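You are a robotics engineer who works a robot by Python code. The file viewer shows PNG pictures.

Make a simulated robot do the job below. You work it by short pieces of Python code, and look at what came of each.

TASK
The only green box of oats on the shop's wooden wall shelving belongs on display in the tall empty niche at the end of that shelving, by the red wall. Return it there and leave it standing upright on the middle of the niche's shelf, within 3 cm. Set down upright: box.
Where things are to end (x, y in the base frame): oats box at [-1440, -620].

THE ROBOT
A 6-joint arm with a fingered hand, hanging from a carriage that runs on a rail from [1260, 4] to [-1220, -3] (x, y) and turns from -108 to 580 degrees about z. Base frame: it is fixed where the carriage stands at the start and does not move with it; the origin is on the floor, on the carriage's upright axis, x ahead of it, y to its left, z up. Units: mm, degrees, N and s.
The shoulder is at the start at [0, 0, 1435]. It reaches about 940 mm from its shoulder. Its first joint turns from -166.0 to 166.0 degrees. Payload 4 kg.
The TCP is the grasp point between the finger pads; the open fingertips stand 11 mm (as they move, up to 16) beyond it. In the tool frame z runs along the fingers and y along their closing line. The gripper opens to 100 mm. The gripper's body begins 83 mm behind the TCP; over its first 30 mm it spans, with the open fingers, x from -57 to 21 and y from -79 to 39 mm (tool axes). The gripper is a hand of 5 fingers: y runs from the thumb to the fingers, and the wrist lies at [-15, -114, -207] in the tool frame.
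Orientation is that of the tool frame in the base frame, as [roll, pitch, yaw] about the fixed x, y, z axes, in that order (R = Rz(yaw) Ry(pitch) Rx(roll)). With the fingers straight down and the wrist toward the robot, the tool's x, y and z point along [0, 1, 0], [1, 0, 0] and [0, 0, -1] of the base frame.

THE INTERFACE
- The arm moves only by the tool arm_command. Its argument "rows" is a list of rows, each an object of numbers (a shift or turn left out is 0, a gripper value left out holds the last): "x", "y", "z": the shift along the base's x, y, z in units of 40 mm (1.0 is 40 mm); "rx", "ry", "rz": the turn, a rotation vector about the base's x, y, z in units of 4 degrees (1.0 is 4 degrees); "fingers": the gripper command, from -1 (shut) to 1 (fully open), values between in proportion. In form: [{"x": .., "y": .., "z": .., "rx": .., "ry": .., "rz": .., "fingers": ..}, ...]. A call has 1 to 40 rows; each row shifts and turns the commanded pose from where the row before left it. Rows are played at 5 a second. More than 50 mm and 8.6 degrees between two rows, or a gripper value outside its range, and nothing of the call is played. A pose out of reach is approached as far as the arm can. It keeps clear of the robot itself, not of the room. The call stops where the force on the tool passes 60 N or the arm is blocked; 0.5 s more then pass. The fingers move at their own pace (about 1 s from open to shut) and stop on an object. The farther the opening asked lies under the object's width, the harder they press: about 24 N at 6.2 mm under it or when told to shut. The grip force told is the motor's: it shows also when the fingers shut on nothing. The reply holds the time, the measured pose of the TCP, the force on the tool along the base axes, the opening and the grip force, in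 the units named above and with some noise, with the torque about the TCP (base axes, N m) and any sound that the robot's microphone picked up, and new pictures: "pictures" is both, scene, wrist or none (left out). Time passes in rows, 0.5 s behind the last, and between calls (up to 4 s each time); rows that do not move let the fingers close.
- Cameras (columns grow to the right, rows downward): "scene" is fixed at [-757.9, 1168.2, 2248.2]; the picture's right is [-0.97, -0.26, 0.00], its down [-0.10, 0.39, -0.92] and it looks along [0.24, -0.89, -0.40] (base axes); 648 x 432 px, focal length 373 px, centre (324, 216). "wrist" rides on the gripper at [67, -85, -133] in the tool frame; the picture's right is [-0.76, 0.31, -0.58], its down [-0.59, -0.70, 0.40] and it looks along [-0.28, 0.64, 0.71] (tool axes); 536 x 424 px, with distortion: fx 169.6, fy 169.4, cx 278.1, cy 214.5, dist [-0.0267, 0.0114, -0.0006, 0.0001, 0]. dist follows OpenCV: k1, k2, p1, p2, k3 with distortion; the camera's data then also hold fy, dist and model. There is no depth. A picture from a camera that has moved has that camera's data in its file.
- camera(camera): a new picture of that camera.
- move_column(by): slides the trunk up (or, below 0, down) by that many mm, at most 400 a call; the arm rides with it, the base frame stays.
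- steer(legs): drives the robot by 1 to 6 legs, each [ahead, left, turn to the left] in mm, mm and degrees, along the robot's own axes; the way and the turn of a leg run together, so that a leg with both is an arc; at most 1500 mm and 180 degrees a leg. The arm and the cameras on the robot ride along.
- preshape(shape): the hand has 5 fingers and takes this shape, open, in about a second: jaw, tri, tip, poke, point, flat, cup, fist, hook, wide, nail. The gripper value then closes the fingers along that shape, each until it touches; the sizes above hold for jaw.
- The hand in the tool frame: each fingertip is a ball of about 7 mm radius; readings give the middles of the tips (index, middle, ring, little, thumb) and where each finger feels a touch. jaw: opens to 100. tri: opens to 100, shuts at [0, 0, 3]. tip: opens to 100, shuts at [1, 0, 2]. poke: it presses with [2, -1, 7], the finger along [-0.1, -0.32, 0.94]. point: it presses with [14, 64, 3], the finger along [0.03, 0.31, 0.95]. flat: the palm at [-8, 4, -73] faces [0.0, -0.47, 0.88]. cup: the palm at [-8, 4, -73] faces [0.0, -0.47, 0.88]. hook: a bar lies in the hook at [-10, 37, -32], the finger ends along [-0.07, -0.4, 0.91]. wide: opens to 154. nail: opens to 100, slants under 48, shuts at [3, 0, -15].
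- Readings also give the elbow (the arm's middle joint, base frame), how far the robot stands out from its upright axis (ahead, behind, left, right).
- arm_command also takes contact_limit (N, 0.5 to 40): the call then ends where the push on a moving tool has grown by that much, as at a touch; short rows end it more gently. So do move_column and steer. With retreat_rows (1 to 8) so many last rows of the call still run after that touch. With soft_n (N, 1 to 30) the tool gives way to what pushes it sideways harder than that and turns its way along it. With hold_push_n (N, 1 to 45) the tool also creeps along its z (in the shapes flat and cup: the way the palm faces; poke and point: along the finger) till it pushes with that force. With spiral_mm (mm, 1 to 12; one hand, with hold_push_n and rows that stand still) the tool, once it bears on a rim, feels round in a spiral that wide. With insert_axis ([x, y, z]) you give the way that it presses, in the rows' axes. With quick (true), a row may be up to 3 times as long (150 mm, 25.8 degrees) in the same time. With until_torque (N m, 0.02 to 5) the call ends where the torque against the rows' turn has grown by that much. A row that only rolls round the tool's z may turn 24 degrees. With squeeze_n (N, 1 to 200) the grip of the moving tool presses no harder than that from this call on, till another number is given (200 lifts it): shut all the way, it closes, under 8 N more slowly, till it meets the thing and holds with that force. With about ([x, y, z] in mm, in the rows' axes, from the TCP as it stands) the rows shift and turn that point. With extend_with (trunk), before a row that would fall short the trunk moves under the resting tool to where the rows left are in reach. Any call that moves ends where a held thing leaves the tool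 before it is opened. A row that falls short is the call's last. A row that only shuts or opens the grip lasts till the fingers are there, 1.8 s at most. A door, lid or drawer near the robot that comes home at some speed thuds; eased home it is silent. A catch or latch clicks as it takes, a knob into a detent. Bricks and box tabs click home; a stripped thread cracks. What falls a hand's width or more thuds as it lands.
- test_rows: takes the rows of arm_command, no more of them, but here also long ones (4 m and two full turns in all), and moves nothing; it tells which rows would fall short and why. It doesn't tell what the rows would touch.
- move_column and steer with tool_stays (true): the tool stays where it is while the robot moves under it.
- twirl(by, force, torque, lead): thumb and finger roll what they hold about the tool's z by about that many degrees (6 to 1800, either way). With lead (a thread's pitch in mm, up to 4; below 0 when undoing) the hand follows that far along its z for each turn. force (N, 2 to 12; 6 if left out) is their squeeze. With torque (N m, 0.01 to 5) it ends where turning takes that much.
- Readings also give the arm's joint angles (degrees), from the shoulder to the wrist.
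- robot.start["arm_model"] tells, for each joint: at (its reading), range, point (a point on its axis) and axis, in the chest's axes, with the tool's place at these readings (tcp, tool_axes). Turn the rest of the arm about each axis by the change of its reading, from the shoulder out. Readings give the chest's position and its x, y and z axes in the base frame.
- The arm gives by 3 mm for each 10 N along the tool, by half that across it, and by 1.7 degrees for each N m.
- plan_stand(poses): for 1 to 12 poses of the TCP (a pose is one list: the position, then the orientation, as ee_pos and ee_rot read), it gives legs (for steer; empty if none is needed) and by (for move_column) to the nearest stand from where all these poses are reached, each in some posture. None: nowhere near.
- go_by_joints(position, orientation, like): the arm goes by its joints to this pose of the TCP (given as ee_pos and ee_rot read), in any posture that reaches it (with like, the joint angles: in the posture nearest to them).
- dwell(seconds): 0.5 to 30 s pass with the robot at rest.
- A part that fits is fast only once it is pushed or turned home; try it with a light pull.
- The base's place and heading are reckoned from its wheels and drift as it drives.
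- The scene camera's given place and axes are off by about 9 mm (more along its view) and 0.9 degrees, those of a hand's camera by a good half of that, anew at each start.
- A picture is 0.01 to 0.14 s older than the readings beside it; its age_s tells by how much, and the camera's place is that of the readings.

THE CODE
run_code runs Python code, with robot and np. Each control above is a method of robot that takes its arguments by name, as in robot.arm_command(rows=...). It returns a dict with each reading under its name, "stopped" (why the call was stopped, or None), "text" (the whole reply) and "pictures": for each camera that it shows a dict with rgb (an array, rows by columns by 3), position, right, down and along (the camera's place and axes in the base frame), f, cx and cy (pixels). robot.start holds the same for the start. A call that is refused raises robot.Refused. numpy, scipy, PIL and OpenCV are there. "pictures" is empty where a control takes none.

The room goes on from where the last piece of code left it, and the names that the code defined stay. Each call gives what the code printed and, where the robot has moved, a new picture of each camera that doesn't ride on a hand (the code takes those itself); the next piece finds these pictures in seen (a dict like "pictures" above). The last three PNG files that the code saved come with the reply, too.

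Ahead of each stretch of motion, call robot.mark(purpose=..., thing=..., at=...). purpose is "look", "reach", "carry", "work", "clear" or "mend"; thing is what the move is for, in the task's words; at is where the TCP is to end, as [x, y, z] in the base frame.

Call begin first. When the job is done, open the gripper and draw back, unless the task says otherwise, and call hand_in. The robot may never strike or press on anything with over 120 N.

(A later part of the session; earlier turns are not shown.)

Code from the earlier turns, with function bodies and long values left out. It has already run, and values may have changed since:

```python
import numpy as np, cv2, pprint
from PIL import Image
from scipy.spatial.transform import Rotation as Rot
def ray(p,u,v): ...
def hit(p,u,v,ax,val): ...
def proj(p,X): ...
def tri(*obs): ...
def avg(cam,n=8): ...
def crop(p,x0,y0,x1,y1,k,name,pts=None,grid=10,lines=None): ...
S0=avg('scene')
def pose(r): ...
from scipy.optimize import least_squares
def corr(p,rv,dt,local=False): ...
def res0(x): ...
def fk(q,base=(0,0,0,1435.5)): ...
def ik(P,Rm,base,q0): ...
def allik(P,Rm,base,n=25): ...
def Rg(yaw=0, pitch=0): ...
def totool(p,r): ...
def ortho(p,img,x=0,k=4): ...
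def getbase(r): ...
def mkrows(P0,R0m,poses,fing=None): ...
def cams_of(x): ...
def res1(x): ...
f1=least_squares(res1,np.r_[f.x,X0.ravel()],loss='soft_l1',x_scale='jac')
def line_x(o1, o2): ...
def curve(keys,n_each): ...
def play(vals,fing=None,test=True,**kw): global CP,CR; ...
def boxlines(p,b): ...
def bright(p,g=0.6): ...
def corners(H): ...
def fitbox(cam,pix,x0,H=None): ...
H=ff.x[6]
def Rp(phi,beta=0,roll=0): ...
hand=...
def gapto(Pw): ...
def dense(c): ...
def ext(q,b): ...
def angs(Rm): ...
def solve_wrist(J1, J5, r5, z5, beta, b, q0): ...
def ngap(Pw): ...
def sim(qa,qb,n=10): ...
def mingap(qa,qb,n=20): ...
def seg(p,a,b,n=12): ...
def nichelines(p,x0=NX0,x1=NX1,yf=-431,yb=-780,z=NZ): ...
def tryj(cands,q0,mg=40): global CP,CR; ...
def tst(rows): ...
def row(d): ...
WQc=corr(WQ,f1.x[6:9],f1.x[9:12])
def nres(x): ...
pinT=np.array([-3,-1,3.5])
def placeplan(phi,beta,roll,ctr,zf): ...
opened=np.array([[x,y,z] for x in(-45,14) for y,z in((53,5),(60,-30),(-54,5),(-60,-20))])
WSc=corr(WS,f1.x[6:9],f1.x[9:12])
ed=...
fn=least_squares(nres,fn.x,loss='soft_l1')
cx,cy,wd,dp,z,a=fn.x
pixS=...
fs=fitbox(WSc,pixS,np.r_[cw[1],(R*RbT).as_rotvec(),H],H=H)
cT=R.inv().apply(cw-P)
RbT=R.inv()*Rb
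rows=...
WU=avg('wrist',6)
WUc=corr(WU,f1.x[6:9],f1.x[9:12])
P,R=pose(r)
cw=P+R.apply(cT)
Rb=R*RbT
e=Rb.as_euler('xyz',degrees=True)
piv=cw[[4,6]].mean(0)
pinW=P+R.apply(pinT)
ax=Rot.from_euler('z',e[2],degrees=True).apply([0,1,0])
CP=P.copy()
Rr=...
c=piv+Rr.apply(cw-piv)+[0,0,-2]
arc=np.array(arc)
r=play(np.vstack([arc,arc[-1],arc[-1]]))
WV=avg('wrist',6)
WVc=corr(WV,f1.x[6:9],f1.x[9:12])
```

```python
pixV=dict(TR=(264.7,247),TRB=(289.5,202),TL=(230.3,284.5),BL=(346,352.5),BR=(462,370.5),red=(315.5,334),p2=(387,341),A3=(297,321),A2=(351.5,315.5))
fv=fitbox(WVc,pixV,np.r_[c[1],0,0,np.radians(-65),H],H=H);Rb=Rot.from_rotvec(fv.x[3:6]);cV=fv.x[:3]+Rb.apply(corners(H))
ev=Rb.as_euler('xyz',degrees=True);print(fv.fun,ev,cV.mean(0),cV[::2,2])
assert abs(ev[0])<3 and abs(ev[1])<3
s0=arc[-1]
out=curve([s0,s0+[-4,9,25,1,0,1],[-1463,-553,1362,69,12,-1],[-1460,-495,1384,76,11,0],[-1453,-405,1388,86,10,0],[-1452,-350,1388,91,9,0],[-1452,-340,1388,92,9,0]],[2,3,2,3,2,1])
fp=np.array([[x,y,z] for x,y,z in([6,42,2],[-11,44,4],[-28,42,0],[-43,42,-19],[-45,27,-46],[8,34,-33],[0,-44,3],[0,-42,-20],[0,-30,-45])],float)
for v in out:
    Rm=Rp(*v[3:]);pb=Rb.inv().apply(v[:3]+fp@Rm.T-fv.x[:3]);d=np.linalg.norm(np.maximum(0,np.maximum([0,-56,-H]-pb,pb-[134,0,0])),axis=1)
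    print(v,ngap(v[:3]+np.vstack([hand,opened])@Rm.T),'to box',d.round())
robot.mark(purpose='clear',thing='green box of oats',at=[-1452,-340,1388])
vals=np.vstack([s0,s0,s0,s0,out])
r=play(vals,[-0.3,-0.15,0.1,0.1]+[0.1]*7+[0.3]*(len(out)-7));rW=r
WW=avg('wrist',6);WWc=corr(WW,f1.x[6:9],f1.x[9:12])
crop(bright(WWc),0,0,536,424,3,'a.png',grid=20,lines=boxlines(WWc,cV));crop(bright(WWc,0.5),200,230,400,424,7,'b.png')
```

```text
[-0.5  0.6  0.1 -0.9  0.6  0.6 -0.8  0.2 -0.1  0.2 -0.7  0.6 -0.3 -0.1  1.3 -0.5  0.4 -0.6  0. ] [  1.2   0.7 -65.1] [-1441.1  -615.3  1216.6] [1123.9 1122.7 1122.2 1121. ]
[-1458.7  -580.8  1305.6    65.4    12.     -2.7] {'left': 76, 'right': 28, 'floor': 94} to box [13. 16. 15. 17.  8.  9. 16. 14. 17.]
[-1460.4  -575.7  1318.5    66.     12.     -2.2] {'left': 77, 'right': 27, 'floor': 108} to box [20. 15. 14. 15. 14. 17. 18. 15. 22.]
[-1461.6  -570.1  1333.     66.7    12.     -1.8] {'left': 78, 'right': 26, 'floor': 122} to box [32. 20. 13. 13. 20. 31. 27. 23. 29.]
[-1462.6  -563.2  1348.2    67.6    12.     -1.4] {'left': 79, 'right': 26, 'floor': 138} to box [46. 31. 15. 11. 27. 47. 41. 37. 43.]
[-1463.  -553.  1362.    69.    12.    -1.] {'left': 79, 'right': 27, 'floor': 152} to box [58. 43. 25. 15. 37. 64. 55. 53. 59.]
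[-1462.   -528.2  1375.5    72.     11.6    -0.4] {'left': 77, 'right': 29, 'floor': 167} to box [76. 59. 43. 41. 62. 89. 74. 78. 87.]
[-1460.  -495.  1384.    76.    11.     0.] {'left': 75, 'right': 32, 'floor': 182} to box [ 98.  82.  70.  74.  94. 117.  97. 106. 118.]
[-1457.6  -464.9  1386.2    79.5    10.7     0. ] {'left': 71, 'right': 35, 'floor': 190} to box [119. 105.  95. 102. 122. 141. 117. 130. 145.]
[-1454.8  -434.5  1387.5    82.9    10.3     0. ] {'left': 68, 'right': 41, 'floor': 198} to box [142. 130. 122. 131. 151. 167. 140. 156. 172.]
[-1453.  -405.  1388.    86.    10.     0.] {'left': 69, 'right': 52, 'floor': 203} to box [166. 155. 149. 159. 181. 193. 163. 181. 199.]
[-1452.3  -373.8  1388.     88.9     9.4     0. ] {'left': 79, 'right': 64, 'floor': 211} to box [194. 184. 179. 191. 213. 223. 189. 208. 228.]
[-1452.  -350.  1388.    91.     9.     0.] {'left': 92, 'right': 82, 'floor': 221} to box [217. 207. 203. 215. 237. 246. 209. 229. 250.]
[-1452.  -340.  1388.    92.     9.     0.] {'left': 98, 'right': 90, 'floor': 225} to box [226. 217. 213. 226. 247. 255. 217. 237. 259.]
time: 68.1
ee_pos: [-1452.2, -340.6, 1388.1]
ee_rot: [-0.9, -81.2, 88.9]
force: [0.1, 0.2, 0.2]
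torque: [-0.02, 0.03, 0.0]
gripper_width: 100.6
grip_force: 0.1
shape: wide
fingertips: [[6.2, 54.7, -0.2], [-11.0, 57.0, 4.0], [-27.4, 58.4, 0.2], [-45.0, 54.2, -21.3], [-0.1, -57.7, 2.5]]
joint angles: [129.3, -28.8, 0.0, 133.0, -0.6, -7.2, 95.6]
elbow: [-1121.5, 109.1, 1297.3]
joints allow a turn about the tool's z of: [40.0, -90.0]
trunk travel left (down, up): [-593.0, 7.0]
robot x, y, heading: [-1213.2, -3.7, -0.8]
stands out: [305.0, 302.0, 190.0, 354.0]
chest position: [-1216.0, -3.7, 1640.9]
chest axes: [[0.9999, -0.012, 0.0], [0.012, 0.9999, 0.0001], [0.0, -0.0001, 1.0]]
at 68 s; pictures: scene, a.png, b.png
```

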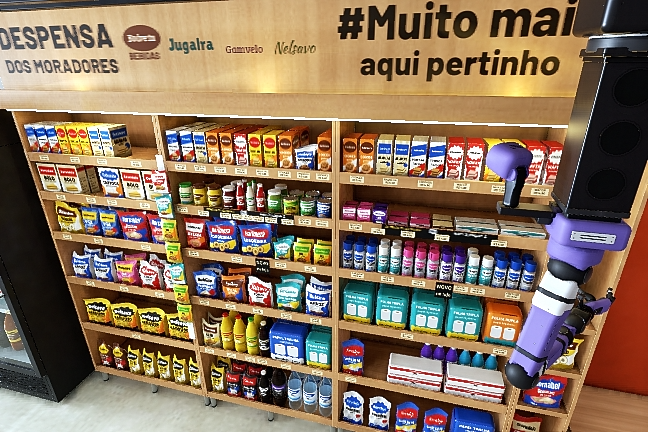

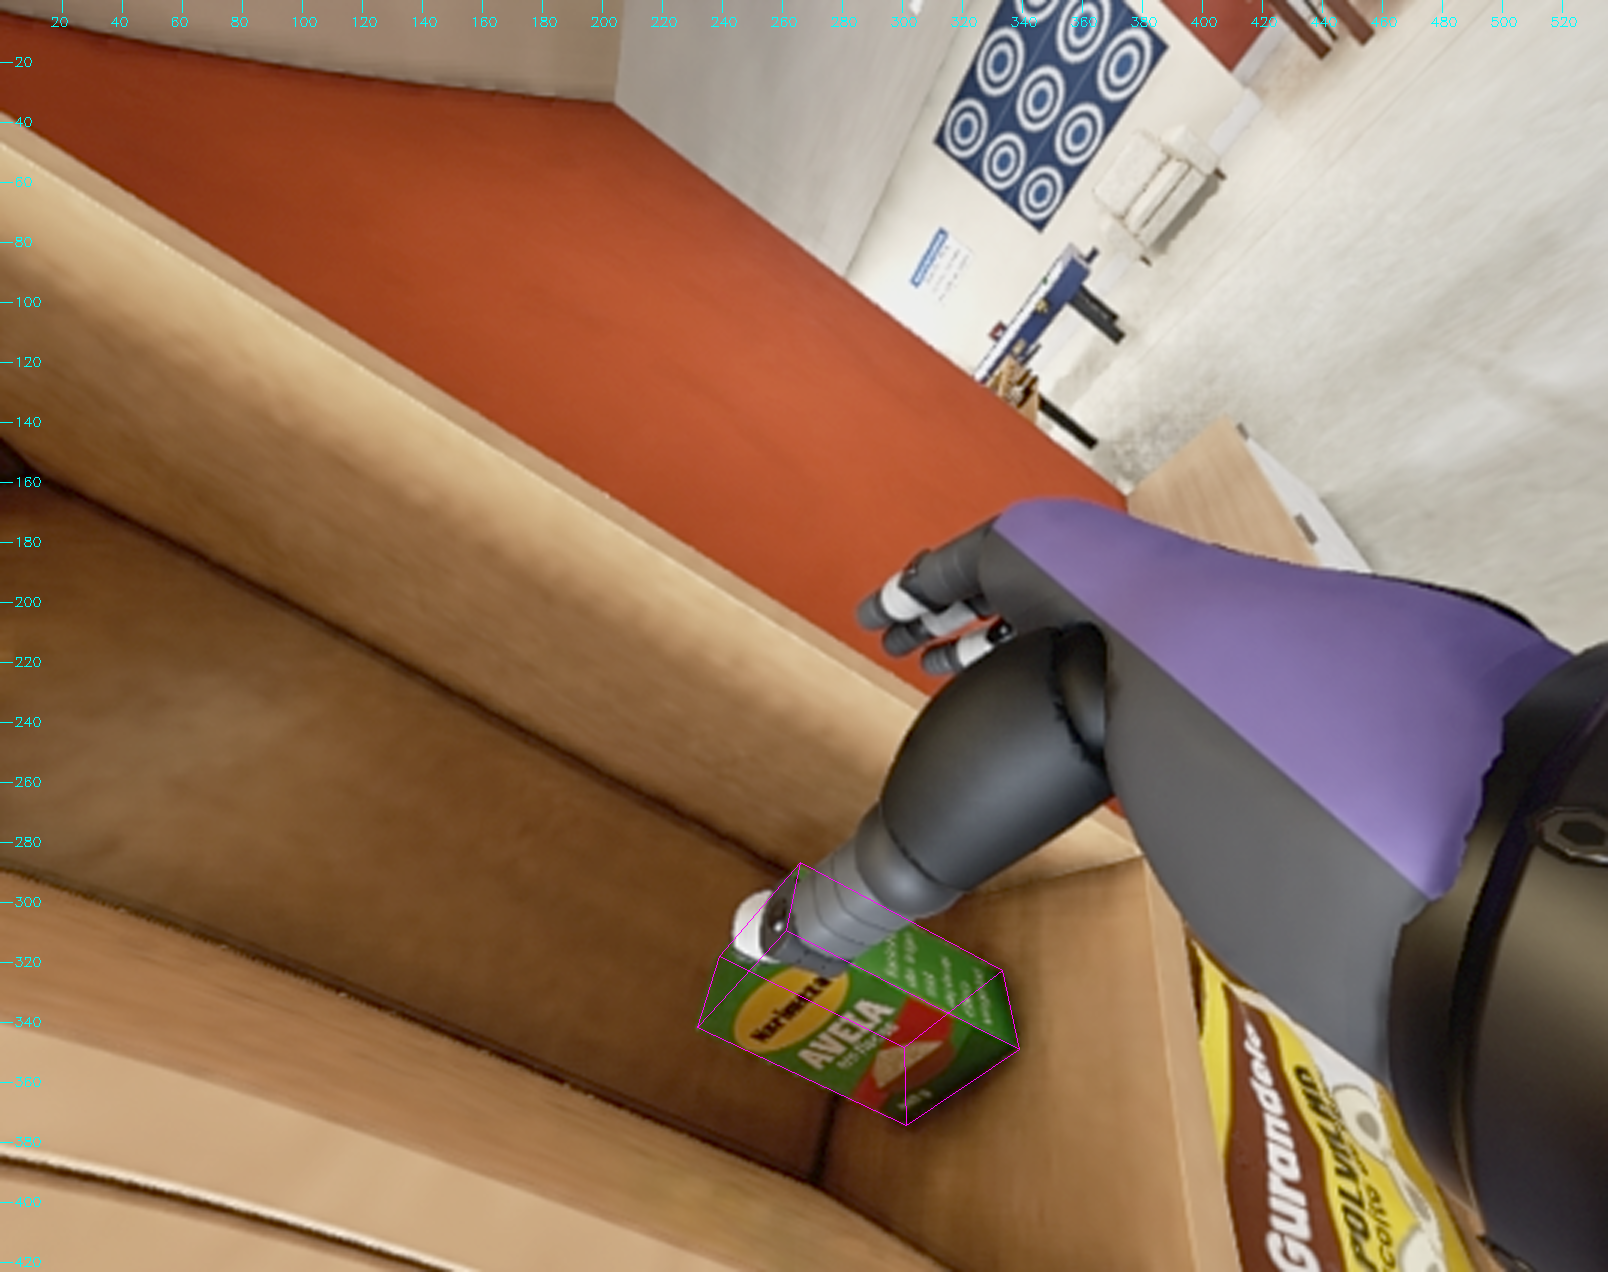

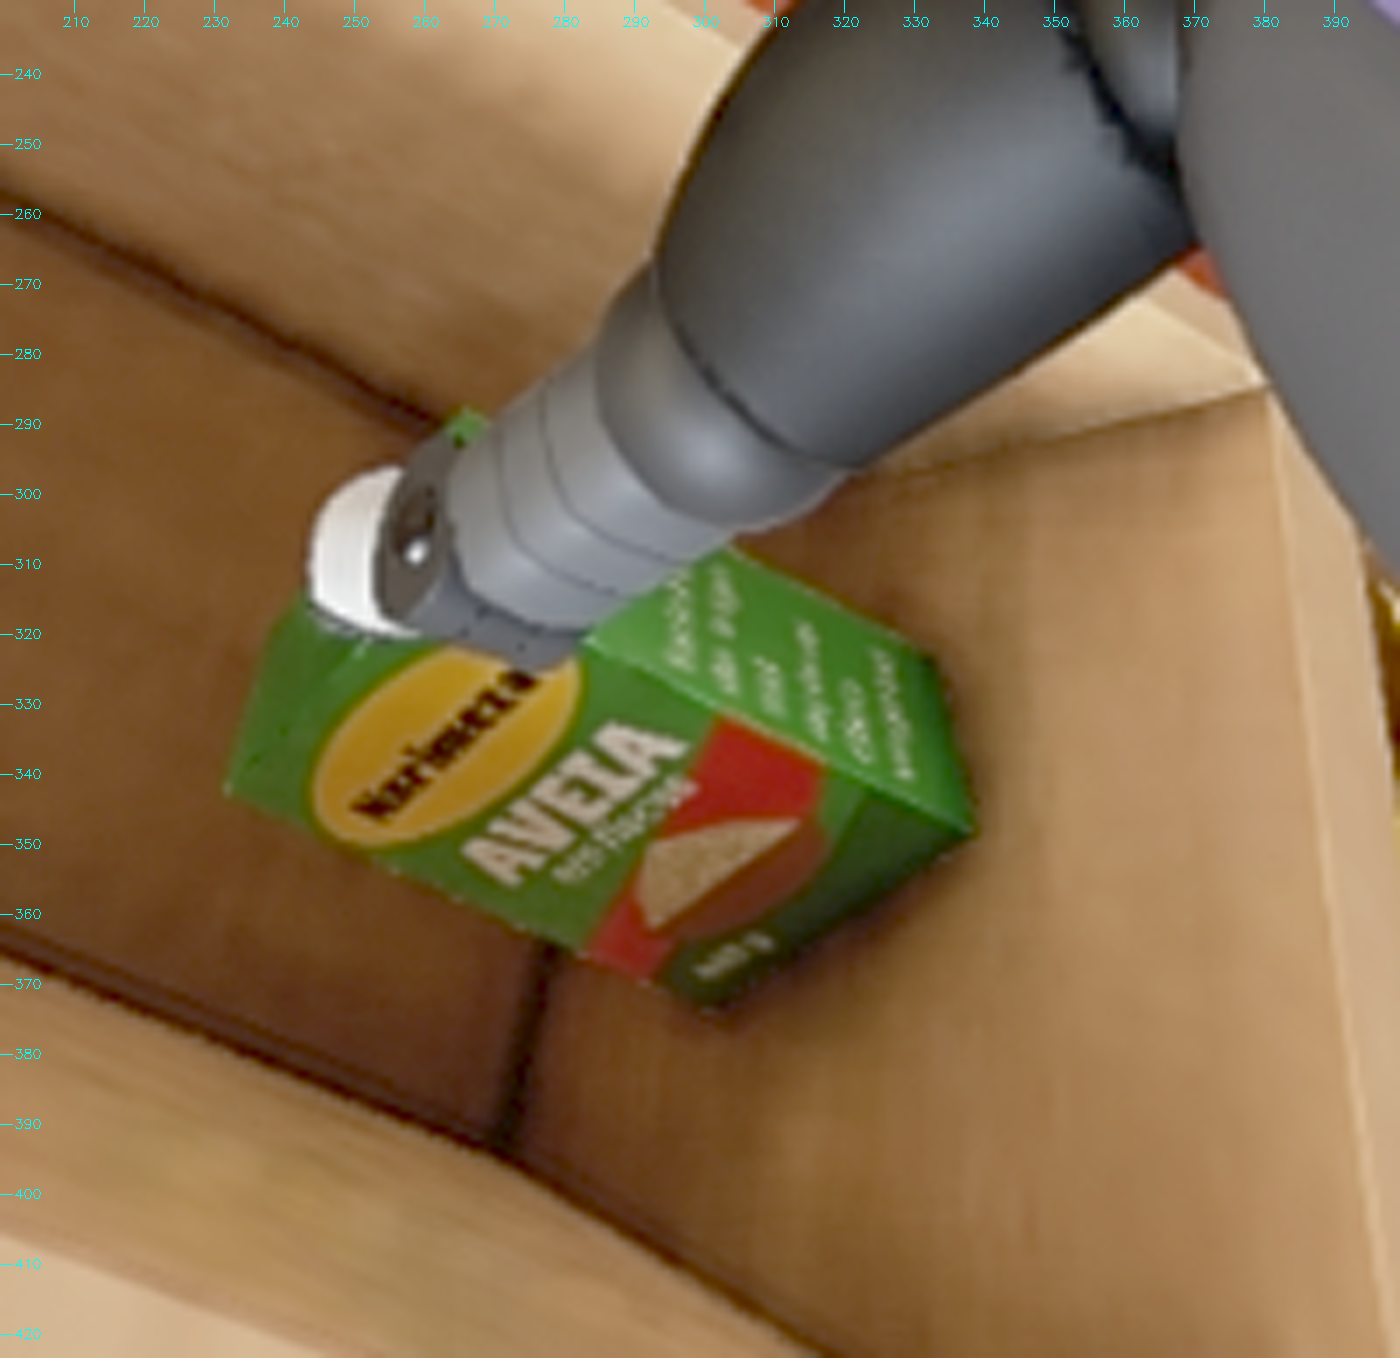

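```python
zf=1122.5
b=[hit(WWc,*uv,2,zf) for uv in((338.7,348),(332.7,323),(300.5,374.5))];ctr=(b[1]+b[2])/2
FRn=hit(WWc,380.5,284.7,2,zf);BLn=hit(WWc,272,394,2,zf)
print('box',np.array(b),'centre',ctr,'niche corners',FRn,BLn,'middle',(FRn+BLn)/2)
print('off given',np.hypot(*(ctr[:2]-[-1440,-620])),'off measured middle',np.hypot(*(ctr-(FRn+BLn)/2)[:2]))
SE=avg('scene',8)
d=np.abs(cv2.GaussianBlur(SE['rgb'],(3,3),0).astype(int)-cv2.GaussianBlur(S0['rgb'],(3,3),0).astype(int)).max(2)
im=SE['rgb'].copy();im[d>35]=[255,0,255];Image.fromarray(im).resize((1296,864)).save('a.png')
```

```text
box [[-1444.6  -543.8  1122.5]
 [-1493.4  -567.6  1122.5]
 [-1385.5  -665.6  1122.5]] centre [-1439.4  -616.6  1122.5] niche corners [-1559.2  -432.7  1122.5] [-1330.   -781.6  1122.5] middle [-1444.6  -607.1  1122.5]
off given 3.452558709640417 off measured middle 10.800717327618152
at 68 s; pictures: a.png
```

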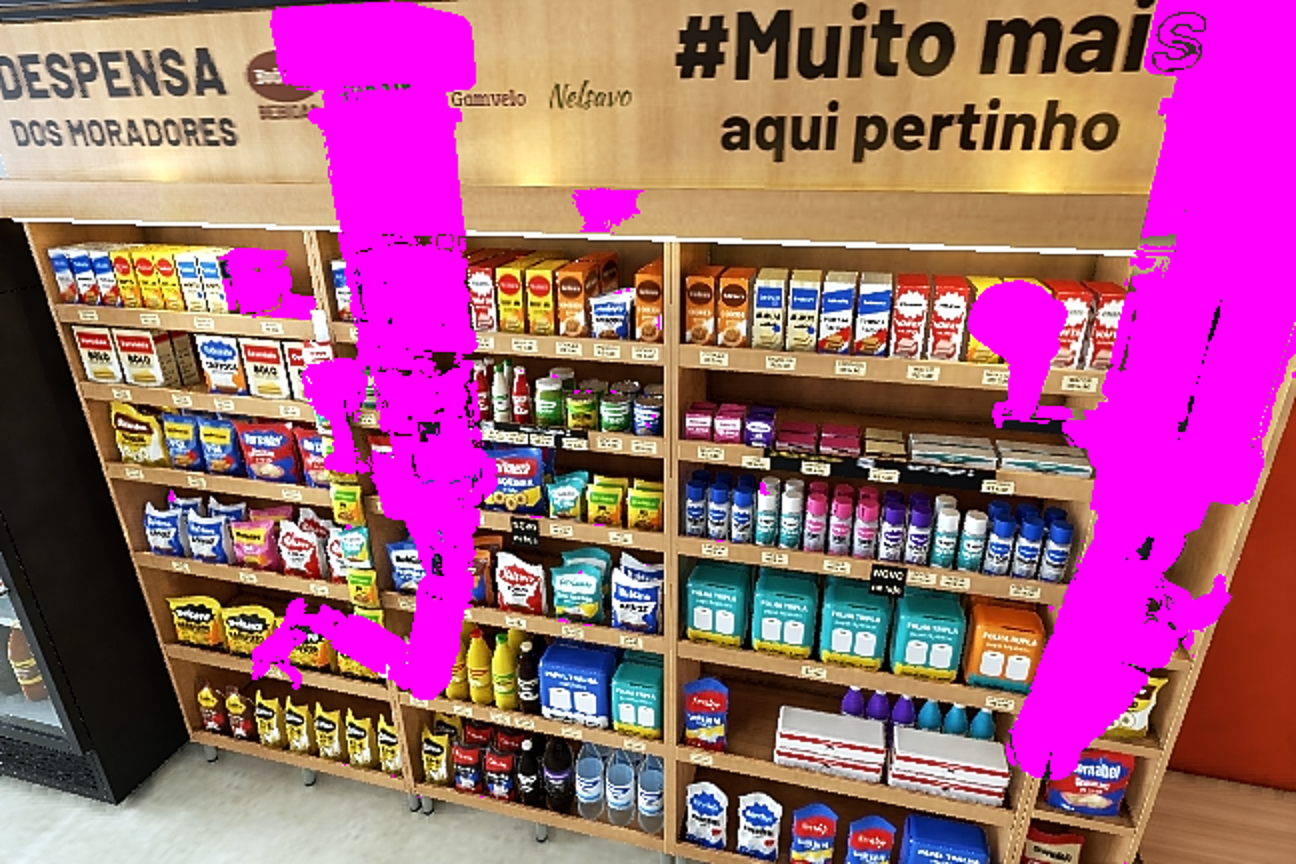

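Request:
hand_in()

```text
Handed in.
```

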